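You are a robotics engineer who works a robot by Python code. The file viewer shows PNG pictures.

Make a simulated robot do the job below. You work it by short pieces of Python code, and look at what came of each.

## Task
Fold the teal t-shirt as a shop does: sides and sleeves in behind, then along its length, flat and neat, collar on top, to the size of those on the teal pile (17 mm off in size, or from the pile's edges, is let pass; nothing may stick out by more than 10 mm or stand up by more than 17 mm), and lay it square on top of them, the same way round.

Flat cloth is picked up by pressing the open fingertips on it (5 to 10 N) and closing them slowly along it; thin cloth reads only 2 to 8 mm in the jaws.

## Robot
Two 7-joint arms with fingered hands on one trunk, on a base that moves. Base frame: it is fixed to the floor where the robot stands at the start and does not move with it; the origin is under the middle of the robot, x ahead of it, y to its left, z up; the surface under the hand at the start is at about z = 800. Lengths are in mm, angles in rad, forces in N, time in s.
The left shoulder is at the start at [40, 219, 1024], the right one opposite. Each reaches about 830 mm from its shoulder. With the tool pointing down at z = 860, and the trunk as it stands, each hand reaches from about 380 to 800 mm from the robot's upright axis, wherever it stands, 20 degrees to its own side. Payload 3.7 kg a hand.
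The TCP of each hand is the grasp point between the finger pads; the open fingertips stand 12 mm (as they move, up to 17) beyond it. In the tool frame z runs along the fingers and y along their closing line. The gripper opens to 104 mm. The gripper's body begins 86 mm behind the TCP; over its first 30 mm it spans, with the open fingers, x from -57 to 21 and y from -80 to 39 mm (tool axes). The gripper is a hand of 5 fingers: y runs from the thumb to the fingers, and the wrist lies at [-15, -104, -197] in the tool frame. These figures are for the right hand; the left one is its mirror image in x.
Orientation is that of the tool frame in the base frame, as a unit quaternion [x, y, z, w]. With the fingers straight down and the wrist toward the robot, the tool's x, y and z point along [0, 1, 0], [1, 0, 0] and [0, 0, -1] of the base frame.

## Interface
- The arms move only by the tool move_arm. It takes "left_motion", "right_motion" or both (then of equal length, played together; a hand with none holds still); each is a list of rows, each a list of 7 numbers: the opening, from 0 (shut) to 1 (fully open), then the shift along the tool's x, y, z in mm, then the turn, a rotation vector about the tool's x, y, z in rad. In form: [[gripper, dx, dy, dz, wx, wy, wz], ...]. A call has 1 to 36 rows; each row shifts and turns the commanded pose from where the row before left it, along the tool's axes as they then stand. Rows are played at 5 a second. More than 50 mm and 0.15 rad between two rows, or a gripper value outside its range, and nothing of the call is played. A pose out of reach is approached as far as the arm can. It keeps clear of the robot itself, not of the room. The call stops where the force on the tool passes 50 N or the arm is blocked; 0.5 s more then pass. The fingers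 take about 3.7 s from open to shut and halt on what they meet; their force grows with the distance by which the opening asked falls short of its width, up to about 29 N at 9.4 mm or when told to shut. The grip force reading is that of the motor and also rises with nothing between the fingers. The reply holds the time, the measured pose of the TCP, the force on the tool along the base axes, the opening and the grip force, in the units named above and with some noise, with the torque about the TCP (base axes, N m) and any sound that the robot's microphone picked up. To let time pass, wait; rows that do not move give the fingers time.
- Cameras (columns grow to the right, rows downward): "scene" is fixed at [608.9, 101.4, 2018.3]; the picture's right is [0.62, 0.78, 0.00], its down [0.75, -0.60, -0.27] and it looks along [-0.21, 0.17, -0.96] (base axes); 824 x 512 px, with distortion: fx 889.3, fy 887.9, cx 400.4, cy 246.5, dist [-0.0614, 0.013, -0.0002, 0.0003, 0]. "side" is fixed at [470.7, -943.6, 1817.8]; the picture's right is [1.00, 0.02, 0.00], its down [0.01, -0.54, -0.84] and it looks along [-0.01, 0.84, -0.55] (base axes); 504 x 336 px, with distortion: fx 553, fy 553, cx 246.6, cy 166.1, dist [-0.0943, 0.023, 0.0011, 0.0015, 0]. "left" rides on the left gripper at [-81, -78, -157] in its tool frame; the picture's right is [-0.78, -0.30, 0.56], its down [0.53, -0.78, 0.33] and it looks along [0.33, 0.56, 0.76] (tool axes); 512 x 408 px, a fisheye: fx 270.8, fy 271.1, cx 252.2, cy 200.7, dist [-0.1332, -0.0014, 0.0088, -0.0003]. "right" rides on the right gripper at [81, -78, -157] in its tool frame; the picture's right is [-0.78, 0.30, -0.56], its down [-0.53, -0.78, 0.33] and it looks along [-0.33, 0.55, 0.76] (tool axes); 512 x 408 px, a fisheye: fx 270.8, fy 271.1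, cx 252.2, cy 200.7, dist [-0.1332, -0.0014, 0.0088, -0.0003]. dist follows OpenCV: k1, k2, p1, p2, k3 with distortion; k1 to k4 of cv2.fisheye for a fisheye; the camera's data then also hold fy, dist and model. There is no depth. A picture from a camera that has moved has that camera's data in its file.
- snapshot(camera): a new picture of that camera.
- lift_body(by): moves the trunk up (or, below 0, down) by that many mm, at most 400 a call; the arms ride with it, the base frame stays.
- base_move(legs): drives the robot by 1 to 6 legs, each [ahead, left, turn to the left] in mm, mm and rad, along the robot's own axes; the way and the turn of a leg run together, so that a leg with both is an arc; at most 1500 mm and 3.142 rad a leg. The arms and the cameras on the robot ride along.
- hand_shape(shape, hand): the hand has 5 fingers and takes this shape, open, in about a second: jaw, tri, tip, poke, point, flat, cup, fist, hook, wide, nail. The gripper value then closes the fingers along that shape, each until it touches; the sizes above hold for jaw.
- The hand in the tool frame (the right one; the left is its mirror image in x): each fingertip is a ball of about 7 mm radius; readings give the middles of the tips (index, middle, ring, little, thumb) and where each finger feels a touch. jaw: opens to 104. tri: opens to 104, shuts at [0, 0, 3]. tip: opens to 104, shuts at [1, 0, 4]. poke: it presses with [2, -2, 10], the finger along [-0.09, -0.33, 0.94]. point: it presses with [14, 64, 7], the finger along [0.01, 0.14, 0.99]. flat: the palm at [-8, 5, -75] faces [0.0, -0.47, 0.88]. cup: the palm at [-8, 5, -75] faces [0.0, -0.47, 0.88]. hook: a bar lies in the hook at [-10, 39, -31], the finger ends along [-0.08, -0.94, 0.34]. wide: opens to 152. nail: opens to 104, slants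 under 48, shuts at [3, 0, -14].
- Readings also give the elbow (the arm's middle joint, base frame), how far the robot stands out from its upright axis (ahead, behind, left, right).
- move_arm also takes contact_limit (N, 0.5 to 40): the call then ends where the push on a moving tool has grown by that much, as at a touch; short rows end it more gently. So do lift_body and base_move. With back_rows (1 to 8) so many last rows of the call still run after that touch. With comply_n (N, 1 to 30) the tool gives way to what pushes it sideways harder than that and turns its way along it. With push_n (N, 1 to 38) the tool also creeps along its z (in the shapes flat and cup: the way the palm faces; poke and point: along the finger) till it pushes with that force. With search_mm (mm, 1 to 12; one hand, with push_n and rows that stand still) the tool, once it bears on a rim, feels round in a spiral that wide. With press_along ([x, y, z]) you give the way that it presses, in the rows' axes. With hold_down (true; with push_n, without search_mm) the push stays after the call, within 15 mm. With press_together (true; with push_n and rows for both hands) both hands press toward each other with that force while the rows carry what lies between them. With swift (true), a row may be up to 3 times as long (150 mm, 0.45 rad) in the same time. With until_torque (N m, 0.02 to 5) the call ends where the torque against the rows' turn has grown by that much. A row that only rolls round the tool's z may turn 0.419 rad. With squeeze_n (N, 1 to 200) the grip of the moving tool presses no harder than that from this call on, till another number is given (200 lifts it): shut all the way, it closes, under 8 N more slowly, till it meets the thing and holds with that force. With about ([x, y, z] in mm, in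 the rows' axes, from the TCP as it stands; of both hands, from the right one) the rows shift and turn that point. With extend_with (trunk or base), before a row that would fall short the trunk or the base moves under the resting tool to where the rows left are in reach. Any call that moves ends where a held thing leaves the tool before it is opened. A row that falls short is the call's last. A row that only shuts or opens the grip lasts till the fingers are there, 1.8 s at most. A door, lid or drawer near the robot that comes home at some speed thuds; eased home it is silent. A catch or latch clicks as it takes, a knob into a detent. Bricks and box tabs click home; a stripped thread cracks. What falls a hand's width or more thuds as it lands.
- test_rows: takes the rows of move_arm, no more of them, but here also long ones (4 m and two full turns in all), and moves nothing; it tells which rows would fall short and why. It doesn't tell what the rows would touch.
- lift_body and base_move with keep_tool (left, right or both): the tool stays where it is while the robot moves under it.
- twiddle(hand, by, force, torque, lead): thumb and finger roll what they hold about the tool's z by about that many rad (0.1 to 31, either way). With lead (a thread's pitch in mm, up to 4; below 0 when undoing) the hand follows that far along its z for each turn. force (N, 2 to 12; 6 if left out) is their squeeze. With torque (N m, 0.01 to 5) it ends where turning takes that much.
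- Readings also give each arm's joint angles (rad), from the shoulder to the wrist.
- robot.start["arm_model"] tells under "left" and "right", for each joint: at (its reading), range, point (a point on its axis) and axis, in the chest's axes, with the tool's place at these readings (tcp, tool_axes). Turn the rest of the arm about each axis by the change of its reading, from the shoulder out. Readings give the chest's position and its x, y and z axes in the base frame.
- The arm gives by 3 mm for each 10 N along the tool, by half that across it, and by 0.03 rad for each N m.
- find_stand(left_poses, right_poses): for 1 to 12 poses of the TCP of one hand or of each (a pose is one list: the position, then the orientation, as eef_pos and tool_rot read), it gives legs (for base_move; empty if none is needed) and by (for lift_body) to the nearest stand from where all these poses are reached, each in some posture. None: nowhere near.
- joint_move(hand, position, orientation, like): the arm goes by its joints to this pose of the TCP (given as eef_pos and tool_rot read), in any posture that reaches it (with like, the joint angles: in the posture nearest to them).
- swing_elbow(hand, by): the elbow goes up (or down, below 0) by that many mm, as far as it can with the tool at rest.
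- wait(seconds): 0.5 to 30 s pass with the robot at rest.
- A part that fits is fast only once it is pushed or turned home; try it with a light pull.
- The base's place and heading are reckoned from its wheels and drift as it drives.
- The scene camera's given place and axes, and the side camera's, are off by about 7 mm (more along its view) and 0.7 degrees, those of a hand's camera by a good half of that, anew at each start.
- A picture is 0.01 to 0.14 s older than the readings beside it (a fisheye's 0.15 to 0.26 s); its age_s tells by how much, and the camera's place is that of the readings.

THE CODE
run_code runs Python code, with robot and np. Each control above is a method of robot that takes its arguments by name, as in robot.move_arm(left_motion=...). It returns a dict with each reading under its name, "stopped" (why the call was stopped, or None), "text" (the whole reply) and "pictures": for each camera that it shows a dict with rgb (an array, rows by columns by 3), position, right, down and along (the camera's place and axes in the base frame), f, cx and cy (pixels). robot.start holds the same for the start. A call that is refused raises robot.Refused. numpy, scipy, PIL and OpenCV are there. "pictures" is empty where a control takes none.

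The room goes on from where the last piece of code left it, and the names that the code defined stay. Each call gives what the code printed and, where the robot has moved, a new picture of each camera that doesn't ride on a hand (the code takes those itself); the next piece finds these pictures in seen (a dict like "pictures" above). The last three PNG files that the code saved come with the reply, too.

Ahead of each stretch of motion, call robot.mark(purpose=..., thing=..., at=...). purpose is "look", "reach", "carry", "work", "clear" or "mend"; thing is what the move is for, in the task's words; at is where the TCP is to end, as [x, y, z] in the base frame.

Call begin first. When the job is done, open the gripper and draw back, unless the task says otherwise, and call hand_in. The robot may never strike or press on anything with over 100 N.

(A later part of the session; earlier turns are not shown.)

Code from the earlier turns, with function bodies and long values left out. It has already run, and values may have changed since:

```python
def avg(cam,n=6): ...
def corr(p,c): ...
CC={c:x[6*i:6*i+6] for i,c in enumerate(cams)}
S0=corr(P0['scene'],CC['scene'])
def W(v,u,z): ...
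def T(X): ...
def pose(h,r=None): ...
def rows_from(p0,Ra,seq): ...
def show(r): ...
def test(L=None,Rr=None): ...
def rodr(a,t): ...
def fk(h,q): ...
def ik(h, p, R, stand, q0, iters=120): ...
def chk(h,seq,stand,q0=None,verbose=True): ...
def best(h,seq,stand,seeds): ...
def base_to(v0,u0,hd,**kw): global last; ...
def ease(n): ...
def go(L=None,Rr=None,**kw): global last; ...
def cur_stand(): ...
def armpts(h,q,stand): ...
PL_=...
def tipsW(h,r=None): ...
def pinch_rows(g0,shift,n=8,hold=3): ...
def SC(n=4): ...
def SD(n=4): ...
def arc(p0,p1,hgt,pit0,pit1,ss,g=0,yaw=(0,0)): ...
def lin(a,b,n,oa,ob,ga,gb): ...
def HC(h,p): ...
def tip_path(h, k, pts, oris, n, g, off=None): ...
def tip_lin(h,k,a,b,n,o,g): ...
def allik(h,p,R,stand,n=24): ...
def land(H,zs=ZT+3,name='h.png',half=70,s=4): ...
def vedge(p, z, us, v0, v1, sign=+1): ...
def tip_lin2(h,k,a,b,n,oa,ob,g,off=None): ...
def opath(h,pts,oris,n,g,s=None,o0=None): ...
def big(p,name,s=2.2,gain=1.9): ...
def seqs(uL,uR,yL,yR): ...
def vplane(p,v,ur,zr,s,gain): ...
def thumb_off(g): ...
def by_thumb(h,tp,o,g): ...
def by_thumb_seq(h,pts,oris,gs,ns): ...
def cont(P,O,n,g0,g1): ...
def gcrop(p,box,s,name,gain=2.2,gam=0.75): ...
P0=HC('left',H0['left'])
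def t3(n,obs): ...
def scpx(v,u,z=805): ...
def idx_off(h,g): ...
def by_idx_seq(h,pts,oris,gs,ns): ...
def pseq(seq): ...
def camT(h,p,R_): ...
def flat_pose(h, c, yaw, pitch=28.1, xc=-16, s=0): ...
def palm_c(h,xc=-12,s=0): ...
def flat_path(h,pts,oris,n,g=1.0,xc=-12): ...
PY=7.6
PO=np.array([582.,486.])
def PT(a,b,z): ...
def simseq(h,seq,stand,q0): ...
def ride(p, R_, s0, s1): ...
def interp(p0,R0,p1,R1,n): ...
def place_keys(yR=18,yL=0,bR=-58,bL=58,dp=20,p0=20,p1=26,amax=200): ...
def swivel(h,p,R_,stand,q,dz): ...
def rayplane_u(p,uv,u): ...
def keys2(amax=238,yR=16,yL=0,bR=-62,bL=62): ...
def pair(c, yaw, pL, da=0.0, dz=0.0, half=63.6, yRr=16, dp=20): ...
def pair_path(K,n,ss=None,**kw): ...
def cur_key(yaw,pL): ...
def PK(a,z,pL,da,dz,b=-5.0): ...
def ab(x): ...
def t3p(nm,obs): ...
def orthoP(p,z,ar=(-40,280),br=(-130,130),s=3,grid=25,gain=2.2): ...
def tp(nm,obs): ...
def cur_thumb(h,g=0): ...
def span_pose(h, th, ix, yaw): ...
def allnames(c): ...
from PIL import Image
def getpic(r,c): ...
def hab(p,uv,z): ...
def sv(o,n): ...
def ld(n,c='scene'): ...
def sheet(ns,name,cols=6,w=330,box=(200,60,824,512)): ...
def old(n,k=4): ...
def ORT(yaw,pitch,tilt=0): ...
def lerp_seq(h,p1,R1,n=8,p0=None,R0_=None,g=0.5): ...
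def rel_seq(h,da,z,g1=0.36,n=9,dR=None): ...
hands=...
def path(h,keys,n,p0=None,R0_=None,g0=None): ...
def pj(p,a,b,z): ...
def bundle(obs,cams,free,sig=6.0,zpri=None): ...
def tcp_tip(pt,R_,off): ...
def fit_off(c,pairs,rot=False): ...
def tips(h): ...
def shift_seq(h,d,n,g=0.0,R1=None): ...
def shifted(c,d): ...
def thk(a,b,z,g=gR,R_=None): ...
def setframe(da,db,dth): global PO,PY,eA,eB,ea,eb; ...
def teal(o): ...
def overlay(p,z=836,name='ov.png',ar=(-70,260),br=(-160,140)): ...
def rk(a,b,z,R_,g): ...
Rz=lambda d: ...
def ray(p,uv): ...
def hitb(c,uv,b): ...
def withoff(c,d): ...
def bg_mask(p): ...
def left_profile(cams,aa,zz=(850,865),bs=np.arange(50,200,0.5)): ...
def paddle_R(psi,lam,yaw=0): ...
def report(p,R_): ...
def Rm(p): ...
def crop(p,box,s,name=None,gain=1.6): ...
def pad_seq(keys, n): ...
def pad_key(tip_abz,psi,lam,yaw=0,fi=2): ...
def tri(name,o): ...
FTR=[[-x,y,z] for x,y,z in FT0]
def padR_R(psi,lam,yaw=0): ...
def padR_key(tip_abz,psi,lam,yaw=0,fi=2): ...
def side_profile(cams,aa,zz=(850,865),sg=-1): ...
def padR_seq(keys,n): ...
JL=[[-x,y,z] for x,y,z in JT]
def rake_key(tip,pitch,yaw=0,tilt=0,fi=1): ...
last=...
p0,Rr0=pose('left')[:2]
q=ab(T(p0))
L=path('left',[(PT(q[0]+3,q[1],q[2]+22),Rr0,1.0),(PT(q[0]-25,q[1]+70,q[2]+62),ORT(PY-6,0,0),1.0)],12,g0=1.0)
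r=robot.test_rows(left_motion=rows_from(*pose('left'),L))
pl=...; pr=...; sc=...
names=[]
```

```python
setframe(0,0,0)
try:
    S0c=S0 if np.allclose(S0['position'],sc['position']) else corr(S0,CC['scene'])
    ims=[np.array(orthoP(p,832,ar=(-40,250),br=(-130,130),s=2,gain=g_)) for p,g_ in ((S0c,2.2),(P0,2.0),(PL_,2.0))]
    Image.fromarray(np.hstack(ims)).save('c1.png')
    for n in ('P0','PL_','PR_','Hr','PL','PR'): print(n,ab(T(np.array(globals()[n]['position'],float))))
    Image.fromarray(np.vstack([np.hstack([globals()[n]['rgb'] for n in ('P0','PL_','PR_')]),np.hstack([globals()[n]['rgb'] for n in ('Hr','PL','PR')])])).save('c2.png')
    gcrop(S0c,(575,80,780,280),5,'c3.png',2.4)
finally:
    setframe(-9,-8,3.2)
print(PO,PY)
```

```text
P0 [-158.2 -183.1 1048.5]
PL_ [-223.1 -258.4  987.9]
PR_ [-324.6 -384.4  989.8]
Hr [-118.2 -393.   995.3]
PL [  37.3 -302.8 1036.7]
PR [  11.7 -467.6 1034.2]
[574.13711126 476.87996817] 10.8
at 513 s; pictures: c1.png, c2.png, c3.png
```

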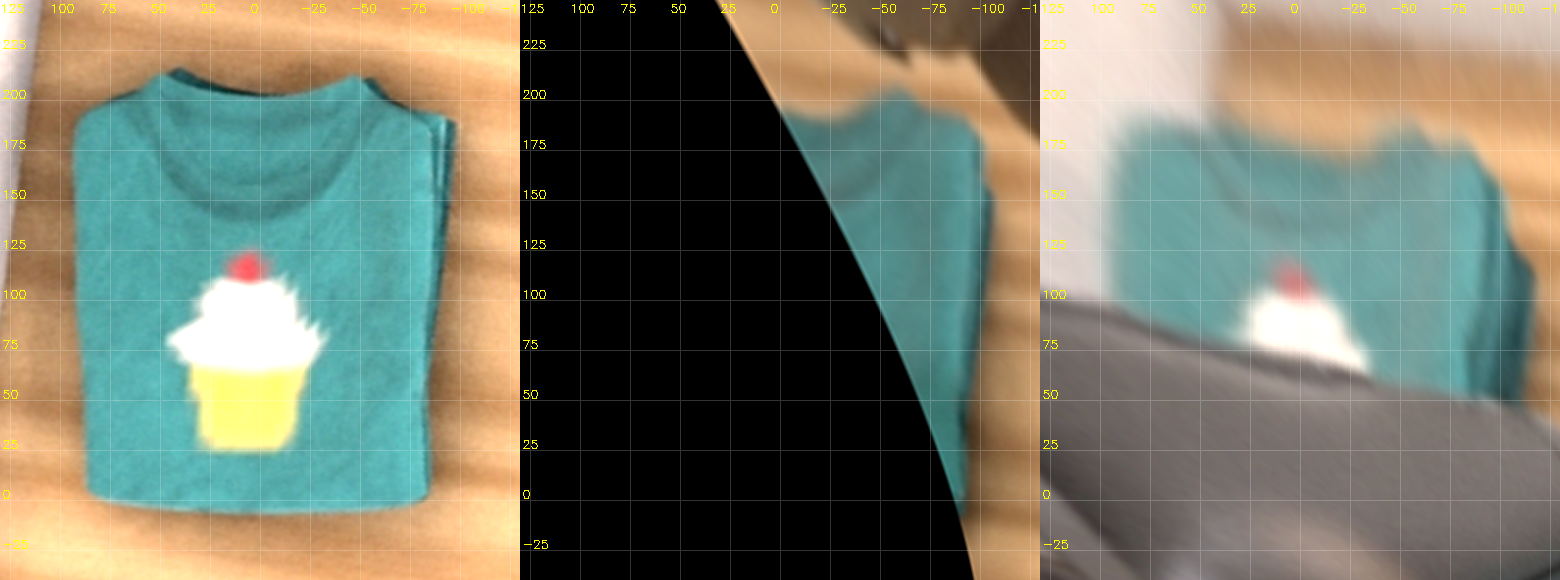

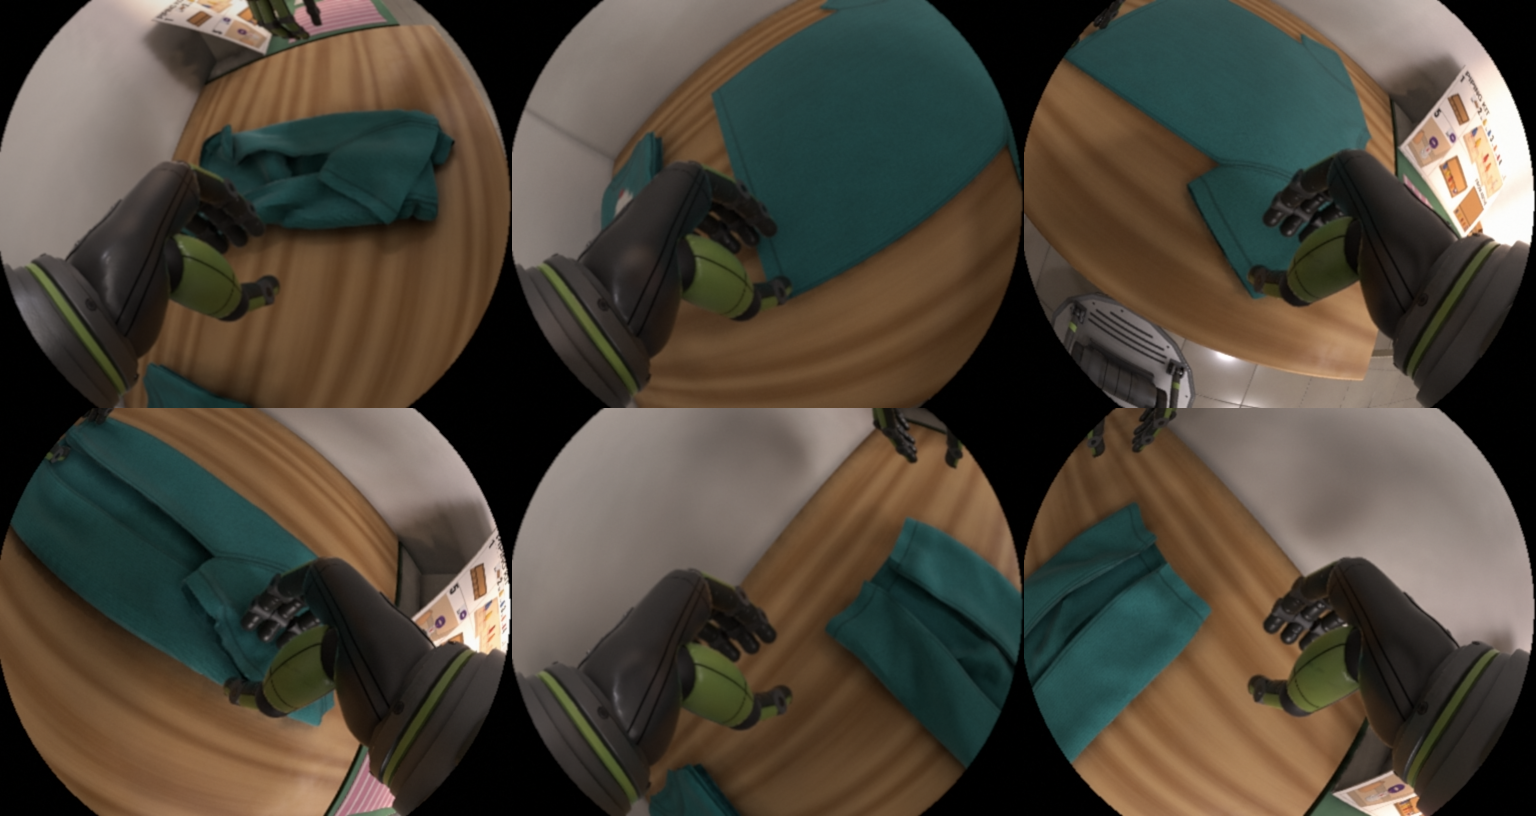

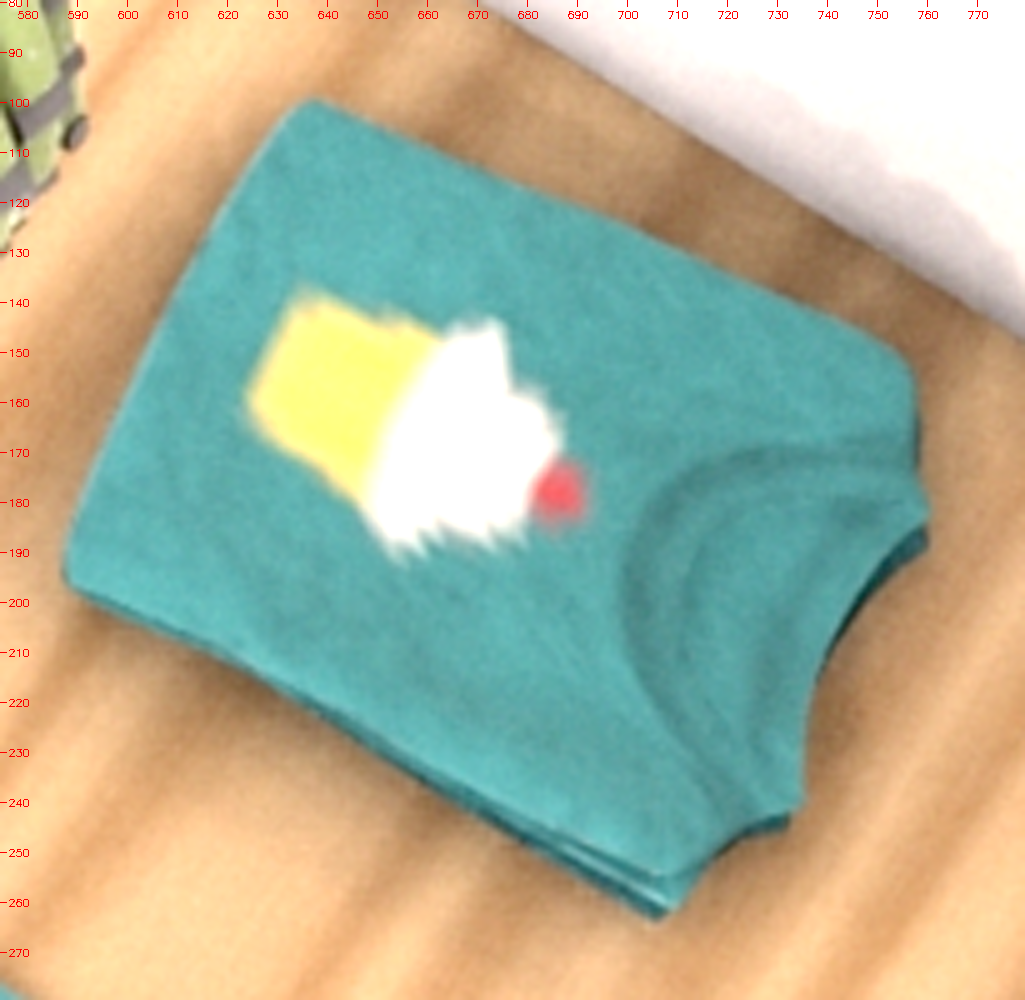

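```python
print(thumb_off(0.12))
RLp=ORT(PY-42,30,0)
def lk(a,b,z,R_=RLp,g=0.12): return (tcp_tip(PT(a+3,b+0.5,z),R_,thumb_off(g)),R_,g)
key=lk(135,-10,897)
L=path('left',[key],18,g0=1.0)
L=[(p_,R_,float(np.interp(i,[0,15],[0.95,0.12]))) for i,(p_,R_,g) in enumerate(L)]
for p_,R_,g in L[::3]+[L[-1]]: print(np.round(ab(T(p_))),round(g,2),'thumb',np.round(ab(T(p_+R_.apply(thumb_off(g))))),'wrist',np.round(T(p_+R_.apply([15,-104,-197]))),'cam',np.round(ab(T(p_+R_.apply([-81,-78,-157])))))
for o in simseq('left',L,cur_stand(),last['left_joint angles'])[::4]: print(np.round(o[0],2),np.round(o[1],1),np.round(o[2],3),np.round(o[3]))
s0=[172,-124,848,43,9,3]; s1=[172,-106,848.5,43,9,3]; s2=[171,-82,857,43,9,3]
pA,RA=padR_key((150,-150,880),43,9,3); pB,RB=padR_key(s0[:3],*s0[3:])
Rr=path('right',[(T(pA),RA,1.0),(T(pB),RB,1.0)],18,g0=1.0)
for p_,R_,g in Rr[::2]+[Rr[-1]]:
    tp_=np.array([ab(T(p_+R_.apply(t))) for t in FTR]); i=tp_[:,2].argmin(); print(np.round(ab(T(p_))),'lowest',np.round(tp_[i]))
test(L,Rr); 
Rr2=padR_seq([s0,s1,s2],10); test(L+[L[-1]]*10,Rr+Rr2)
p_,R_=Rr2[-1][:2]; print([tuple(int(x) for x in np.round(ab(T(p_+R_.apply(t))))) for t in FTR+[[81,-78,-157],[-15,-104,-197]]])
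```

```text
[  0.   -14.24   2.5 ]
[107.   9. 930.] 0.95 thumb [ 50.  16. 926.] wrist [ 569.  515. 1125.] cam [  17.  -60. 1086.]
[113.   5. 926.] 0.78 thumb [ 66.  16. 920.] wrist [ 563.  526. 1113.] cam [   6.  -50. 1078.]
[121.   0. 922.] 0.62 thumb [ 84.  13. 912.] wrist [ 558.  541. 1095.] cam [  -4.  -36. 1064.]
[129.  -5. 917.] 0.45 thumb [102.   7. 905.] wrist [ 556.  559. 1074.] cam [ -13.  -19. 1047.]
[137. -10. 912.] 0.29 thumb [120.   0. 901.] wrist [ 559.  577. 1052.] cam [ -17.   -2. 1029.]
[143. -15. 908.] 0.12 thumb [134.  -8. 899.] wrist [ 564.  591. 1034.] cam [ -17.   13. 1012.]
[146. -17. 906.] 0.12 thumb [138. -10. 897.] wrist [ 567.  598. 1025.] cam [ -16.   21. 1003.]
[ 0.95  0.48 -0.4   1.4   0.7  -1.49  0.06] 0.1 0.001 [316. 504. 977.]
[ 0.9   0.49 -0.35  1.4   0.8  -1.36 -0.08] 0.0 0.0 [305. 506. 966.]
[ 0.84  0.49 -0.29  1.35  0.97 -1.23 -0.32] 0.0 0.0 [296. 504. 954.]
[ 0.82  0.47 -0.23  1.25  1.17 -1.15 -0.63] 0.0 0.0 [296. 498. 947.]
[ 0.83  0.43 -0.18  1.12  1.33 -1.14 -0.91] 0.0 0.0 [303. 491. 947.]
[   0. -218.  897.] lowest [  52. -257.  973.]
[   5. -212.  910.] lowest [  61. -263.  974.]
[  13. -201.  923.] lowest [  73. -265.  969.]
[  26. -184.  933.] lowest [  85. -260.  957.]
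[  44. -161.  939.] lowest [  96. -245.  939.]
[  65. -135.  943.] lowest [ 105. -223.  918.]
[  87. -108.  944.] lowest [ 111. -194.  900.]
[107. -84. 944.] lowest [ 149. -160.  886.]
[126. -61. 929.] lowest [ 162. -135.  865.]
[136. -50. 912.] lowest [ 172. -124.  848.]
every row is in reach
left fingertips at the last pose, as now bent (base frame): [[603.0, 652.0, 932.0], [609.0, 668.0, 932.0], [612.0, 684.0, 936.0], [605.0, 702.0, 951.0], [505.0, 683.0, 874.0]]
right fingertips at the last pose, as now bent (base frame): [[649.0, 606.0, 883.0], [645.0, 598.0, 859.0], [627.0, 586.0, 849.0], [598.0, 569.0, 850.0], [633.0, 605.0, 935.0]]
every row is in reach
left fingertips at the last pose, as now bent (base frame): [[603.0, 652.0, 932.0], [609.0, 668.0, 932.0], [612.0, 684.0, 936.0], [605.0, 702.0, 951.0], [505.0, 683.0, 874.0]]
right fingertips at the last pose, as now bent (base frame): [[629.0, 643.0, 892.0], [625.0, 635.0, 869.0], [607.0, 623.0, 859.0], [578.0, 606.0, 860.0], [613.0, 641.0, 944.0]]
[(199, -77, 891), (194, -81, 868), (171, -82, 857), (137, -85, 859), (186, -71, 943), (90, -86, 1092), (-5, -120, 1054)]
at 513 s; pictures: scene, side
```

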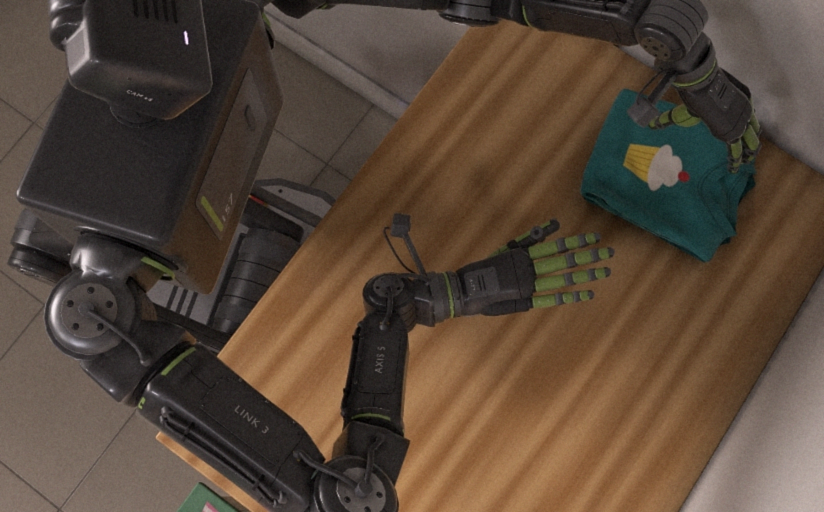

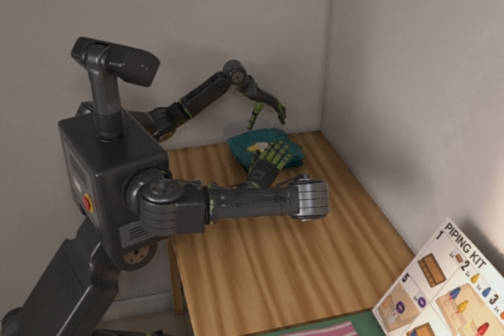

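```python
RLp=ORT(PY-35,30,0)
def lk(a,b,z,R_=None,g=0.12):
    R_=RLp if R_ is None else R_
    return (tcp_tip(PT(a+3,b+0.5,z),R_,thumb_off(g)),R_,g)
L=path('left',[lk(130,-5,897)],18,g0=1.0)
L=[(p_,R_,float(np.interp(i,[0,15],[0.95,0.12]))) for i,(p_,R_,g) in enumerate(L)]
p_,R_=L[-1][:2]; print('wrist',T(p_+R_.apply([15,-104,-197])))
s0=[178,-124,847.5,43,8,2]; s1=[178,-107,848,43,8,2]; s2=[176,-83,856,43,8,2]
pA,RA=padR_key((156,-150,880),*s0[3:]); pB,RB=padR_key(s0[:3],*s0[3:])
Rr=path('right',[(T(pA),RA,1.0),(T(pB),RB,1.0)],18,g0=1.0)
Rr2=padR_seq([s0,s1,s2],10)
r=robot.test_rows(left_motion=rows_from(*pose('left'),L+[L[-1]]*10),right_motion=rows_from(*pose('right'),Rr+Rr2)); print(r['text'])
if 'every row is in reach' in r['text']:
    robot.mark(purpose='reach',thing='right edge of the teal t-shirt',at=[float(x) for x in pB])
    go(L,Rr); print(tips('left')); print(tips('right'))
    sc=SC(6); pl=avg('left',4); pr=avg('right',4); sd=SD(4)
    overlay(sc,852); hands('h.png')
```

```text
wrist [ 549.88624878  583.81815232 1024.89206805]
every row is in reach
left fingertips at the last pose, as now bent (base frame): [[599.0, 661.0, 932.0], [602.0, 678.0, 932.0], [604.0, 694.0, 936.0], [595.0, 711.0, 951.0], [498.0, 681.0, 874.0]]
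right fingertips at the last pose, as now bent (base frame): [[634.0, 644.0, 891.0], [630.0, 636.0, 867.0], [611.0, 625.0, 857.0], [582.0, 608.0, 858.0], [619.0, 642.0, 943.0]]
left vuz [716.3 493.3 906.6] F [0.5, 0.2, -0.4] open 10.6 grip 0.1 elbow [285. 493. 933.] q [0.764, 0.456, -0.19, 1.248, 1.257, -1.052, -0.768]
right vuz [723.5 454.1 914.2] F [0.4, 0.6, -0.2] open 0.0 grip 0.2 elbow [ 529.   30. 1051.] q [1.318, -0.124, -1.412, 0.965, 0.642, -0.965, 2.672]
t 516.7 stopped None base [129.1, 115.9, 0.596] chest [126.6, 120.9, 1125.5]
[[150.6 -22.5 908.4]
 [159.6  -8.7 909.6]
 [168.3   5.3 913.7]
 [174.3  20.2 925.5]
 [136.2  -6.1 898.4]]
[[ 207.2 -119.4  882.6]
 [ 199.8 -124.2  859.1]
 [ 178.  -125.7  849. ]
 [ 144.  -127.5  849. ]
 [ 192.4 -113.7  933.8]]
at 517 s; pictures: scene, side, ov.png, h.png
```

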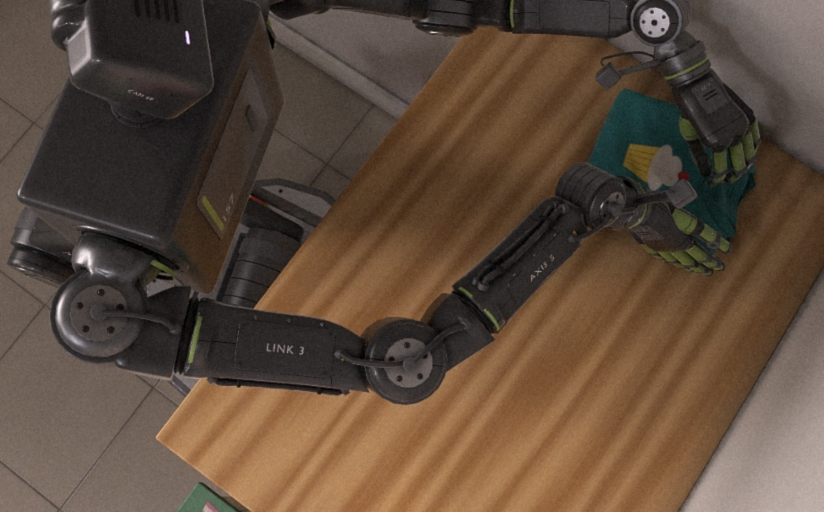

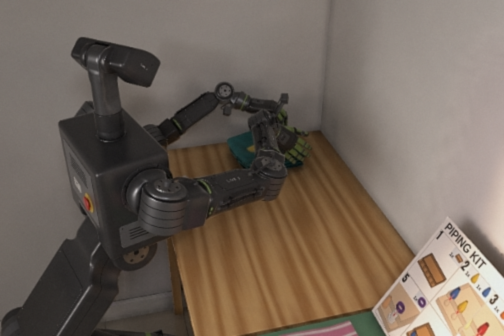

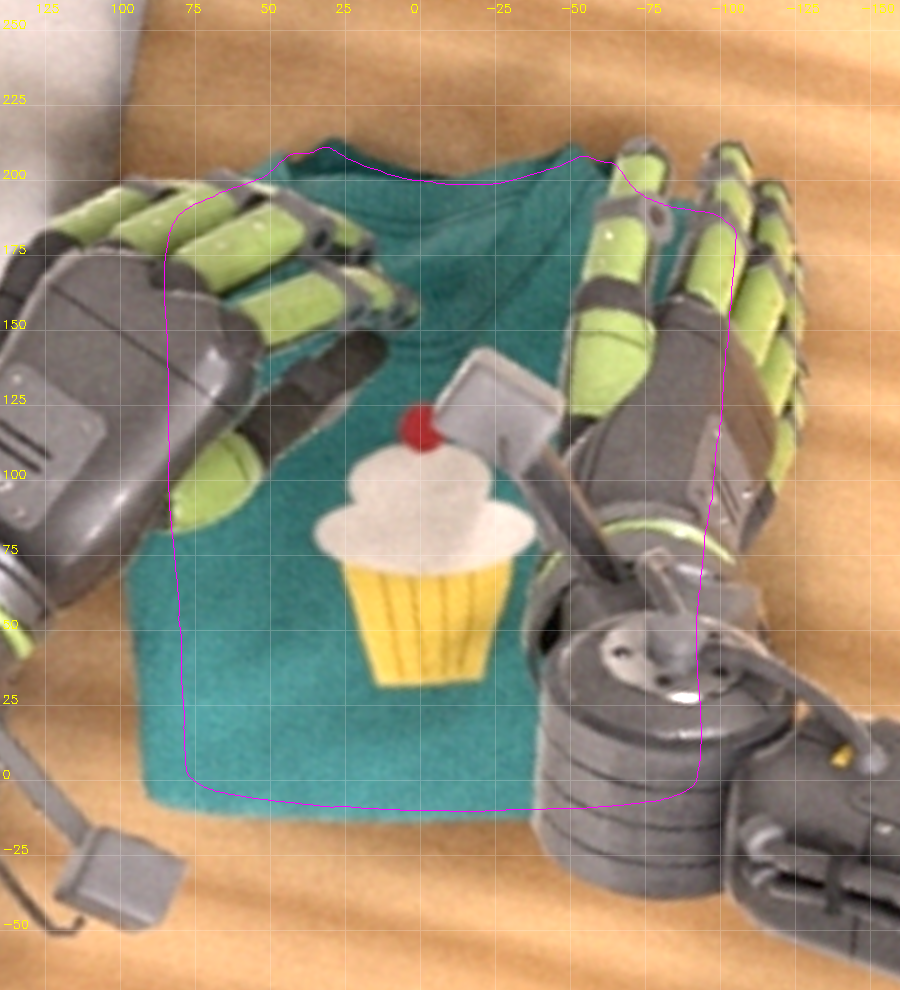

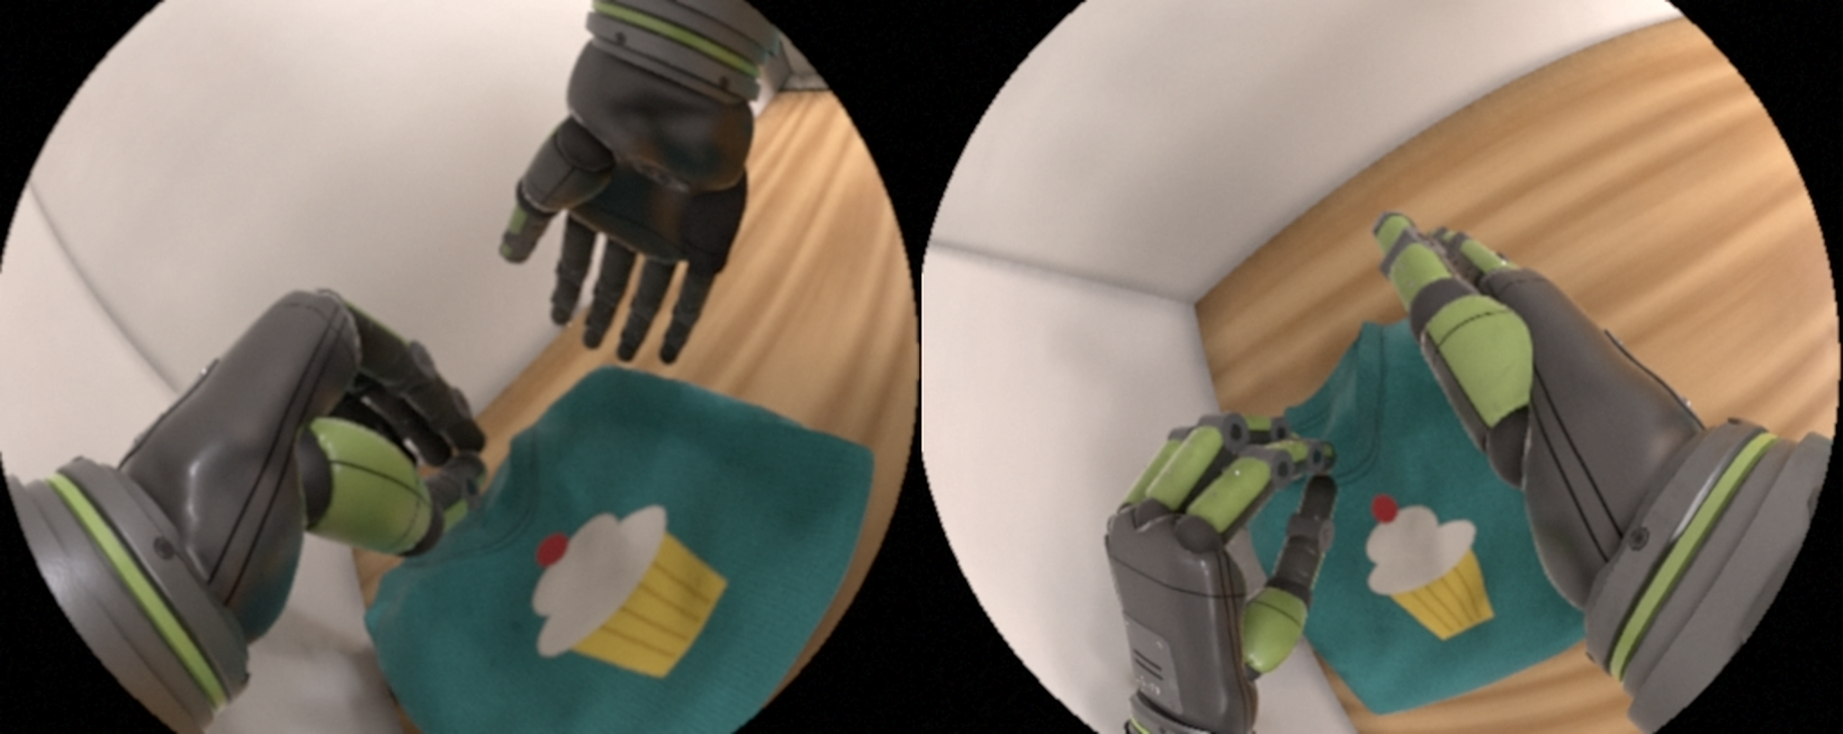

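```python
cl_before=HC('left',avg('left',6))
robot.mark(purpose='work',thing='right edge of the teal t-shirt',at=[float(x) for x in Rr2[-1][0]])
go(None,Rr2); print(tips('right')); print([l for l in last['text'].split('\n') if 'touch' in l])
sc=SC(6); pl=avg('left',6); pr=avg('right',4); sd=SD(4)
overlay(sc,852); hands('h.png'); gcrop(HC('left',pl),(250,160,500,400),4,'c1.png',2.4)
```

```text
left vuz [716.3 493.7 906.3] F [0.6, 0.1, -0.3] open 10.6 grip 0.1 elbow [285. 493. 933.] q [0.764, 0.456, -0.19, 1.248, 1.255, -1.052, -0.768]
right vuz [714.4 494.7 921.6] F [0.3, 0.6, -0.5] open 0.0 grip 0.0 elbow [ 500.   77. 1062.] q [1.34, -0.298, -1.384, 0.724, 0.653, -0.927, 2.62]
t 519.7 stopped None base [129.1, 115.9, 0.596] chest [126.4, 121.4, 1125.4]
[[205.  -78.6 890. ]
 [197.5 -83.4 866.5]
 [175.7 -84.6 856.5]
 [141.7 -86.  856.5]
 [190.4 -72.7 941.2]]
[]
at 520 s; pictures: scene, side, ov.png, h.png, c1.png
```

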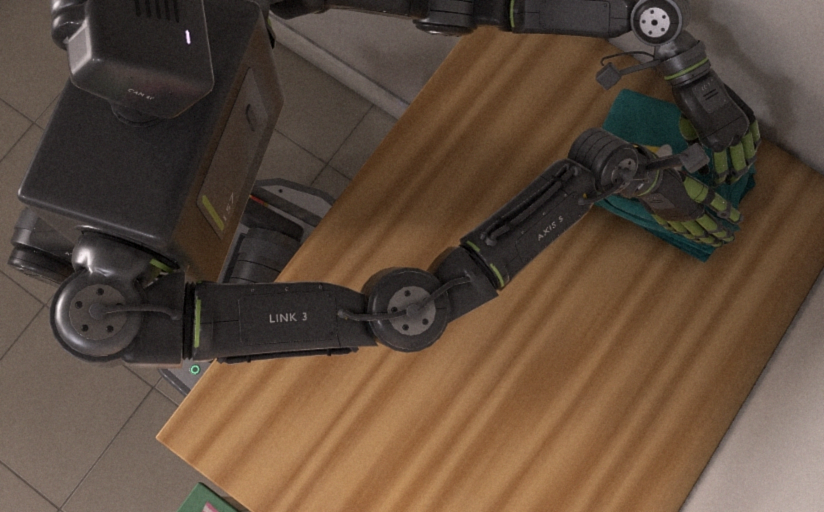

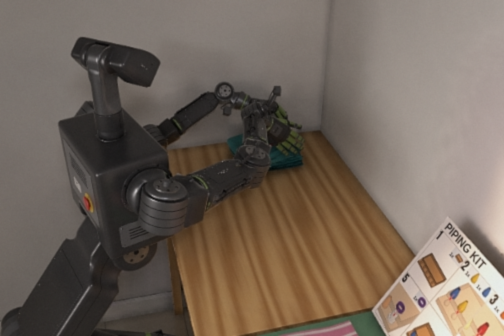

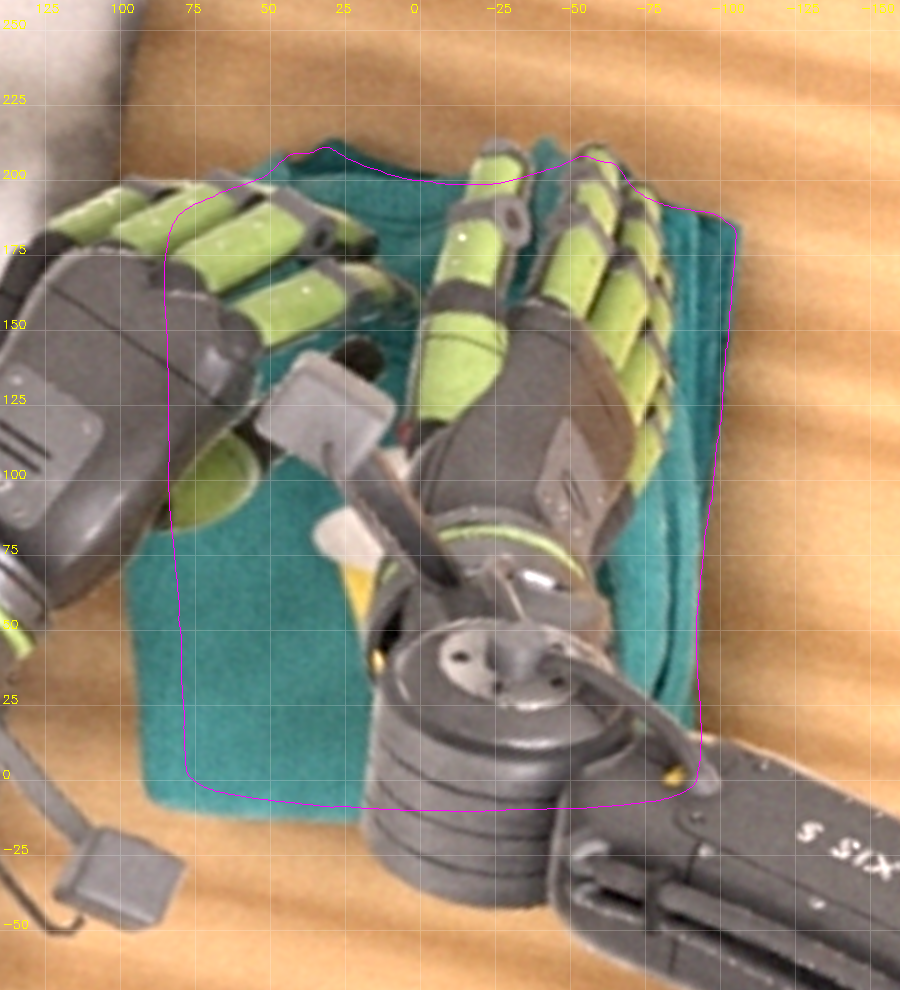

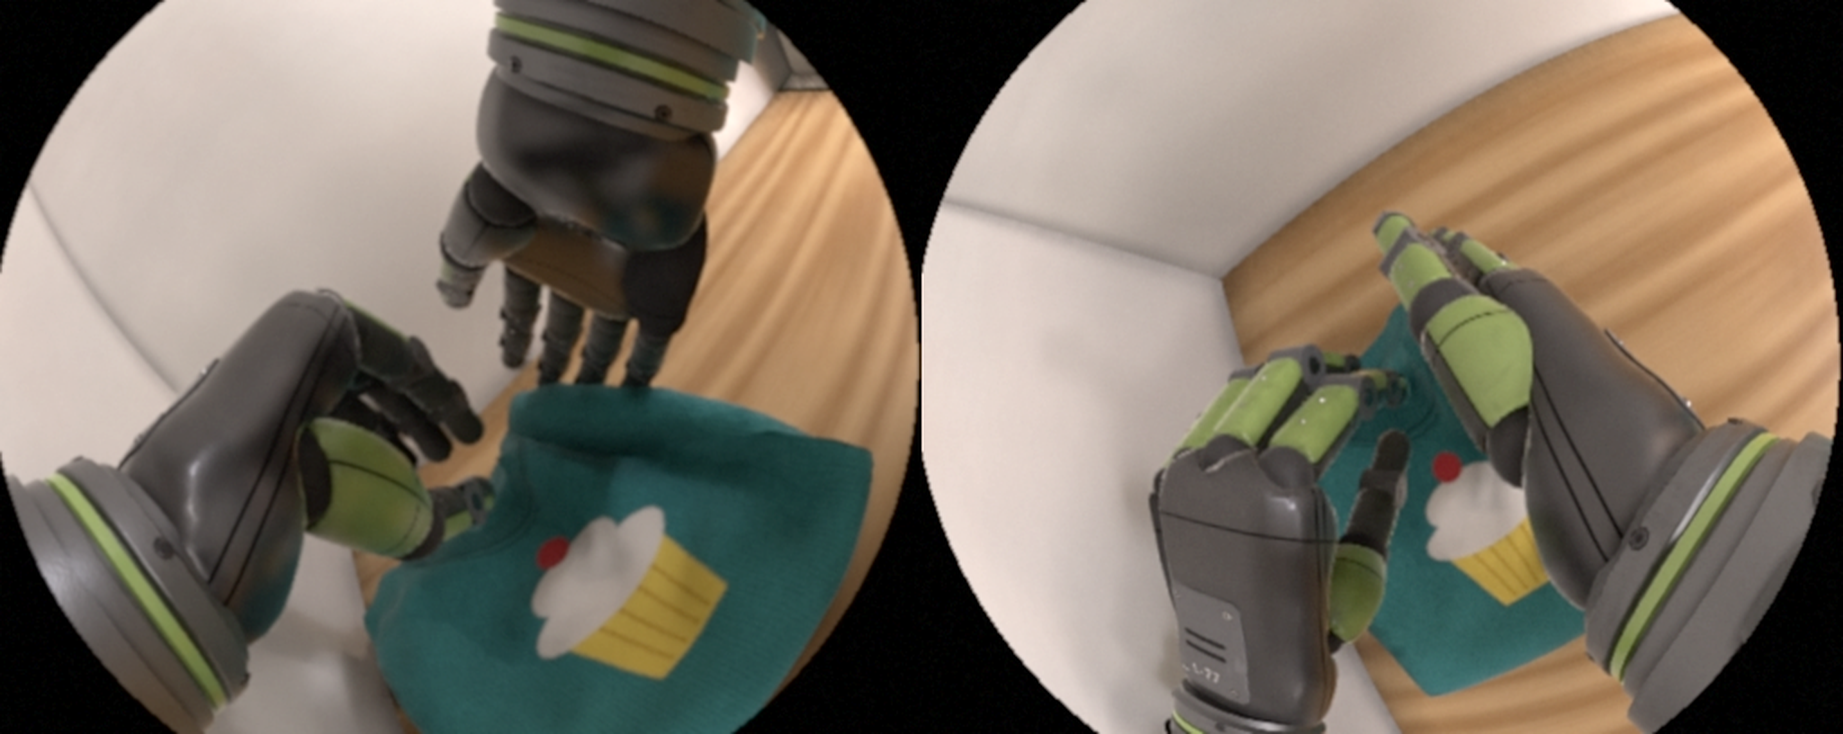

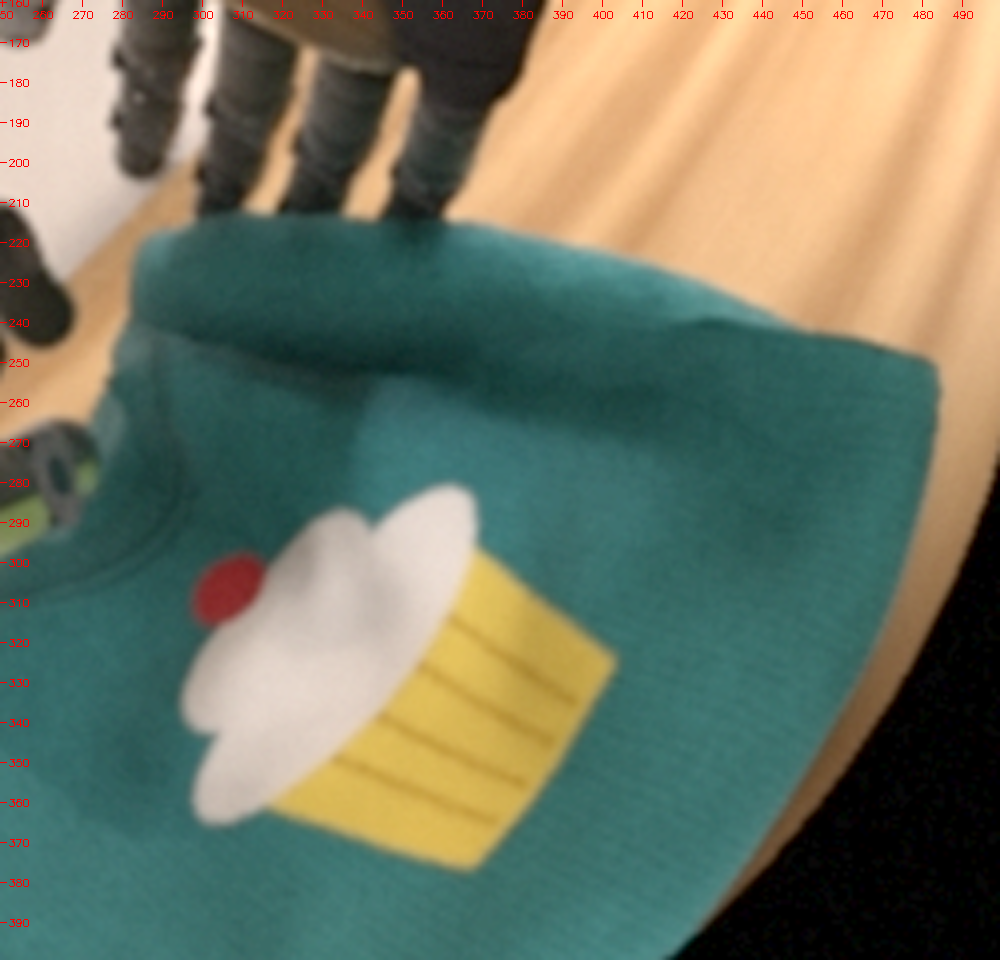

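```python
L=path('left',[lk(131,-20,880),lk(131,-21,868)],5,g0=0.12)
robot.mark(purpose='work',thing='right under-flap of the teal t-shirt',at=[float(x) for x in W(*lk(131,-21,855)[0])])
r=robot.test_rows(left_motion=rows_from(*pose('left'),L+path('left',[lk(131,-21,852)],4,p0=L[-1][0],R0_=L[-1][1],g0=0.12))); print(r['text'])
if 'every row is in reach' in r['text']:
    go(L,None)
    go(path('left',[lk(131,-21,850)],9,g0=0.12),None,contact_limit=2.5)
    print(tips('left')); print([l for l in last['text'].split('\n') if 'touch' in l])
    sc=SC(6); pl=avg('left',6); pr=avg('right',4); sd=SD(4)
    overlay(sc,852); hands('h.png')
```

```text
every row is in reach
left fingertips at the last pose, as now bent (base frame): [[568.0, 652.0, 864.0], [571.0, 669.0, 864.0], [572.0, 685.0, 868.0], [570.0, 701.0, 879.0], [546.0, 661.0, 851.0]]
left vuz [719.6 476.2 876.9] F [0.6, 0.1, -0.3] open 10.6 grip 0.0 elbow [281. 481. 919.] q [0.714, 0.419, -0.197, 1.241, 1.248, -0.997, -0.799]
right vuz [714.3 494.7 921.5] F [0.3, 0.4, -0.5] open 0.0 grip 0.0 elbow [ 500.   77. 1062.] q [1.34, -0.3, -1.384, 0.723, 0.653, -0.925, 2.618]
t 521.1 stopped None base [129.1, 115.9, 0.596] chest [126.4, 121.4, 1125.5]
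left vuz [719.9 477.2 865.8] F [0.7, -0.1, 1.5] open 12.3 grip 0.1 elbow [281. 479. 917.] q [0.707, 0.414, -0.195, 1.216, 1.264, -0.988, -0.843]
right vuz [714.2 494.7 921.5] F [0.3, 0.7, -0.5] open 0.0 grip 0.1 elbow [ 500.   77. 1062.] q [1.34, -0.3, -1.384, 0.721, 0.653, -0.925, 2.618]
t 523.2 stopped stopped in row 8 (left hand): the force on the tool changed by as much as was asked; the commanded pose now lies on the row's line, as far along as the tool got base [129.1, 115.9, 0.596] chest [126.4, 121.1, 1125.5]
[[150.2 -40.  868.8]
 [160.1 -25.4 868.8]
 [169.  -11.5 872.9]
 [175.1   3.4 884.6]
 [134.3 -20.8 856.8]]
[]
at 523 s; pictures: scene, side, ov.png, h.png
```

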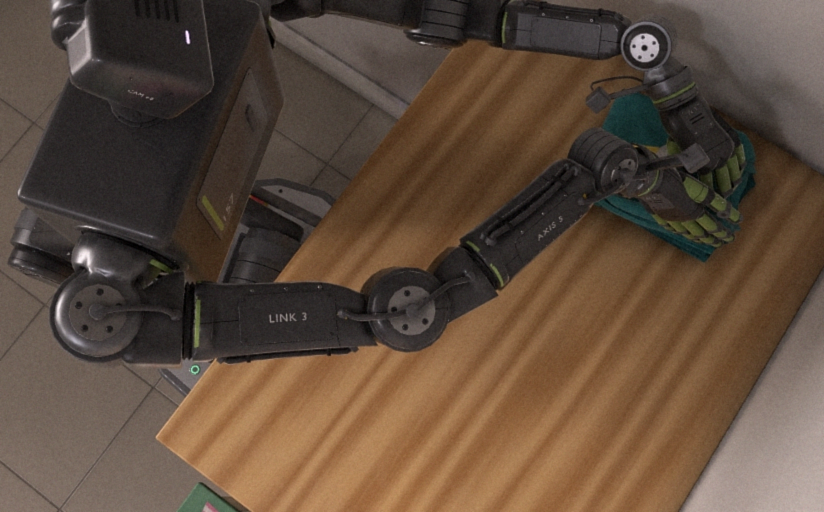

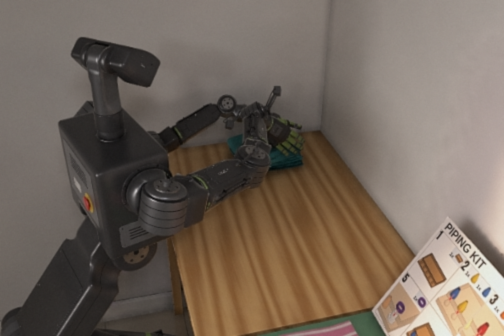

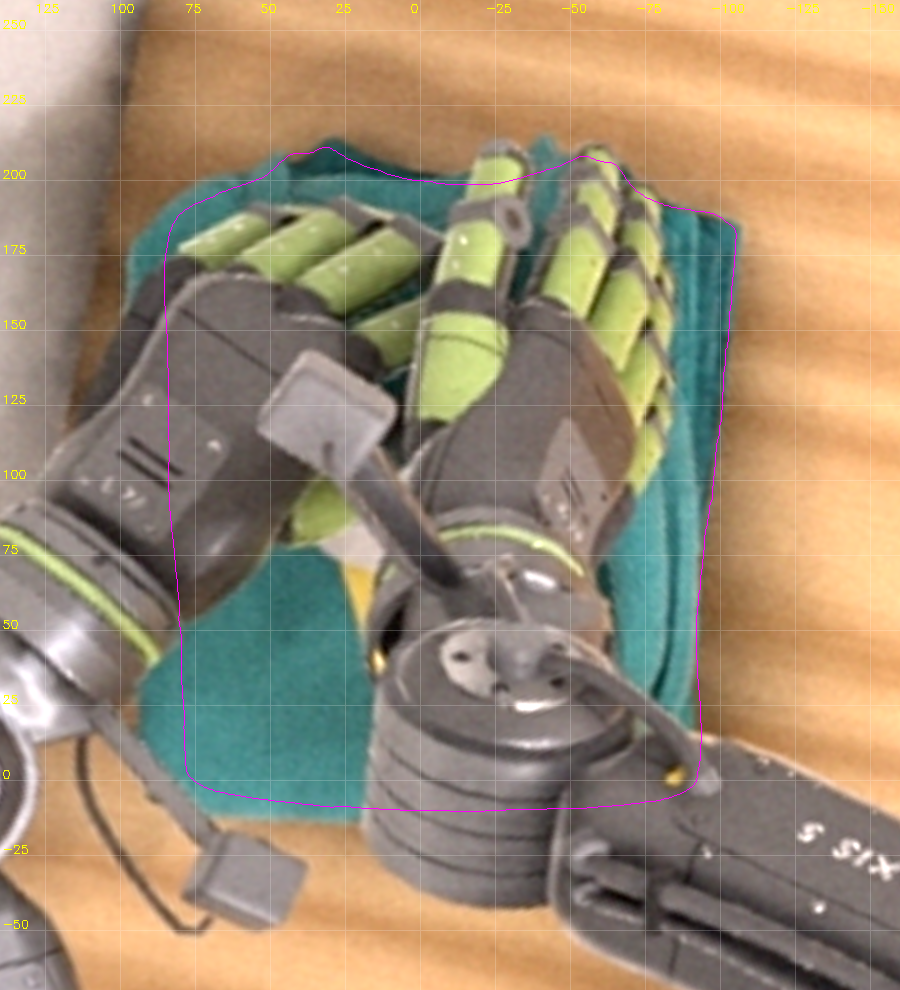

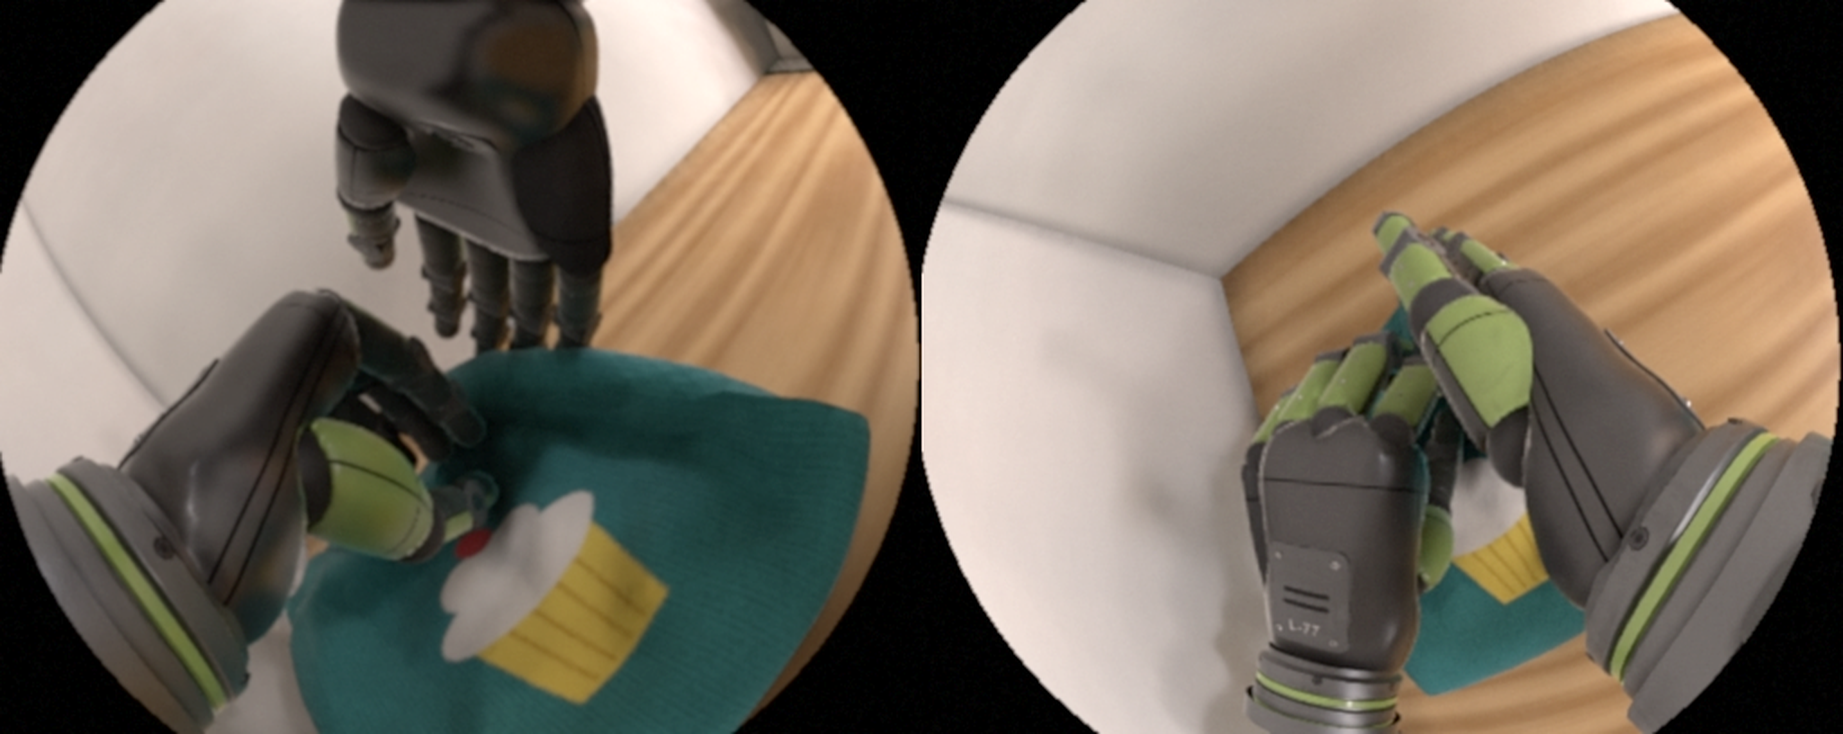

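```python
pq,Rq_=pose('left')[:2]
Lh=[(pq+np.array([0,0,-0.8]),Rq_,0.12),(pq+np.array([0,0,-1.6]),Rq_,0.12)]
s3=[168,-135,866,43,6,2]
Rr=[Rr2[-1]]*2+padR_seq([s2,s3],9); L=Lh+[Lh[-1]]*9
robot.mark(purpose='clear',thing='right edge of the teal t-shirt',at=[float(x) for x in Rr[-1][0]])
go(L,Rr); print(tips('left'))
sc=SC(6); pl=avg('left',6); pr=avg('right',4); sd=SD(4)
overlay(sc,852); hands('h.png')
```

```text
left vuz [719.3 476.7 864.9] F [1.3, -0.1, 3.5] open 13.2 grip 0.1 elbow [280. 478. 915.] q [0.703, 0.414, -0.194, 1.216, 1.265, -0.986, -0.845]
right vuz [716.8 439.5 934. ] F [0.3, 0.7, -0.3] open 0.0 grip 0.0 elbow [ 542.    7. 1058.] q [1.349, -0.044, -1.429, 1.114, 0.661, -1.005, 2.744]
t 525.9 stopped None base [129.1, 115.9, 0.596] chest [126.2, 120.5, 1124.7]
[[149.5 -40.3 867.9]
 [159.4 -25.8 868. ]
 [168.3 -11.8 872. ]
 [174.4   3.1 883.8]
 [133.7 -21.2 855.9]]
at 526 s; pictures: scene, side, ov.png, h.png
```

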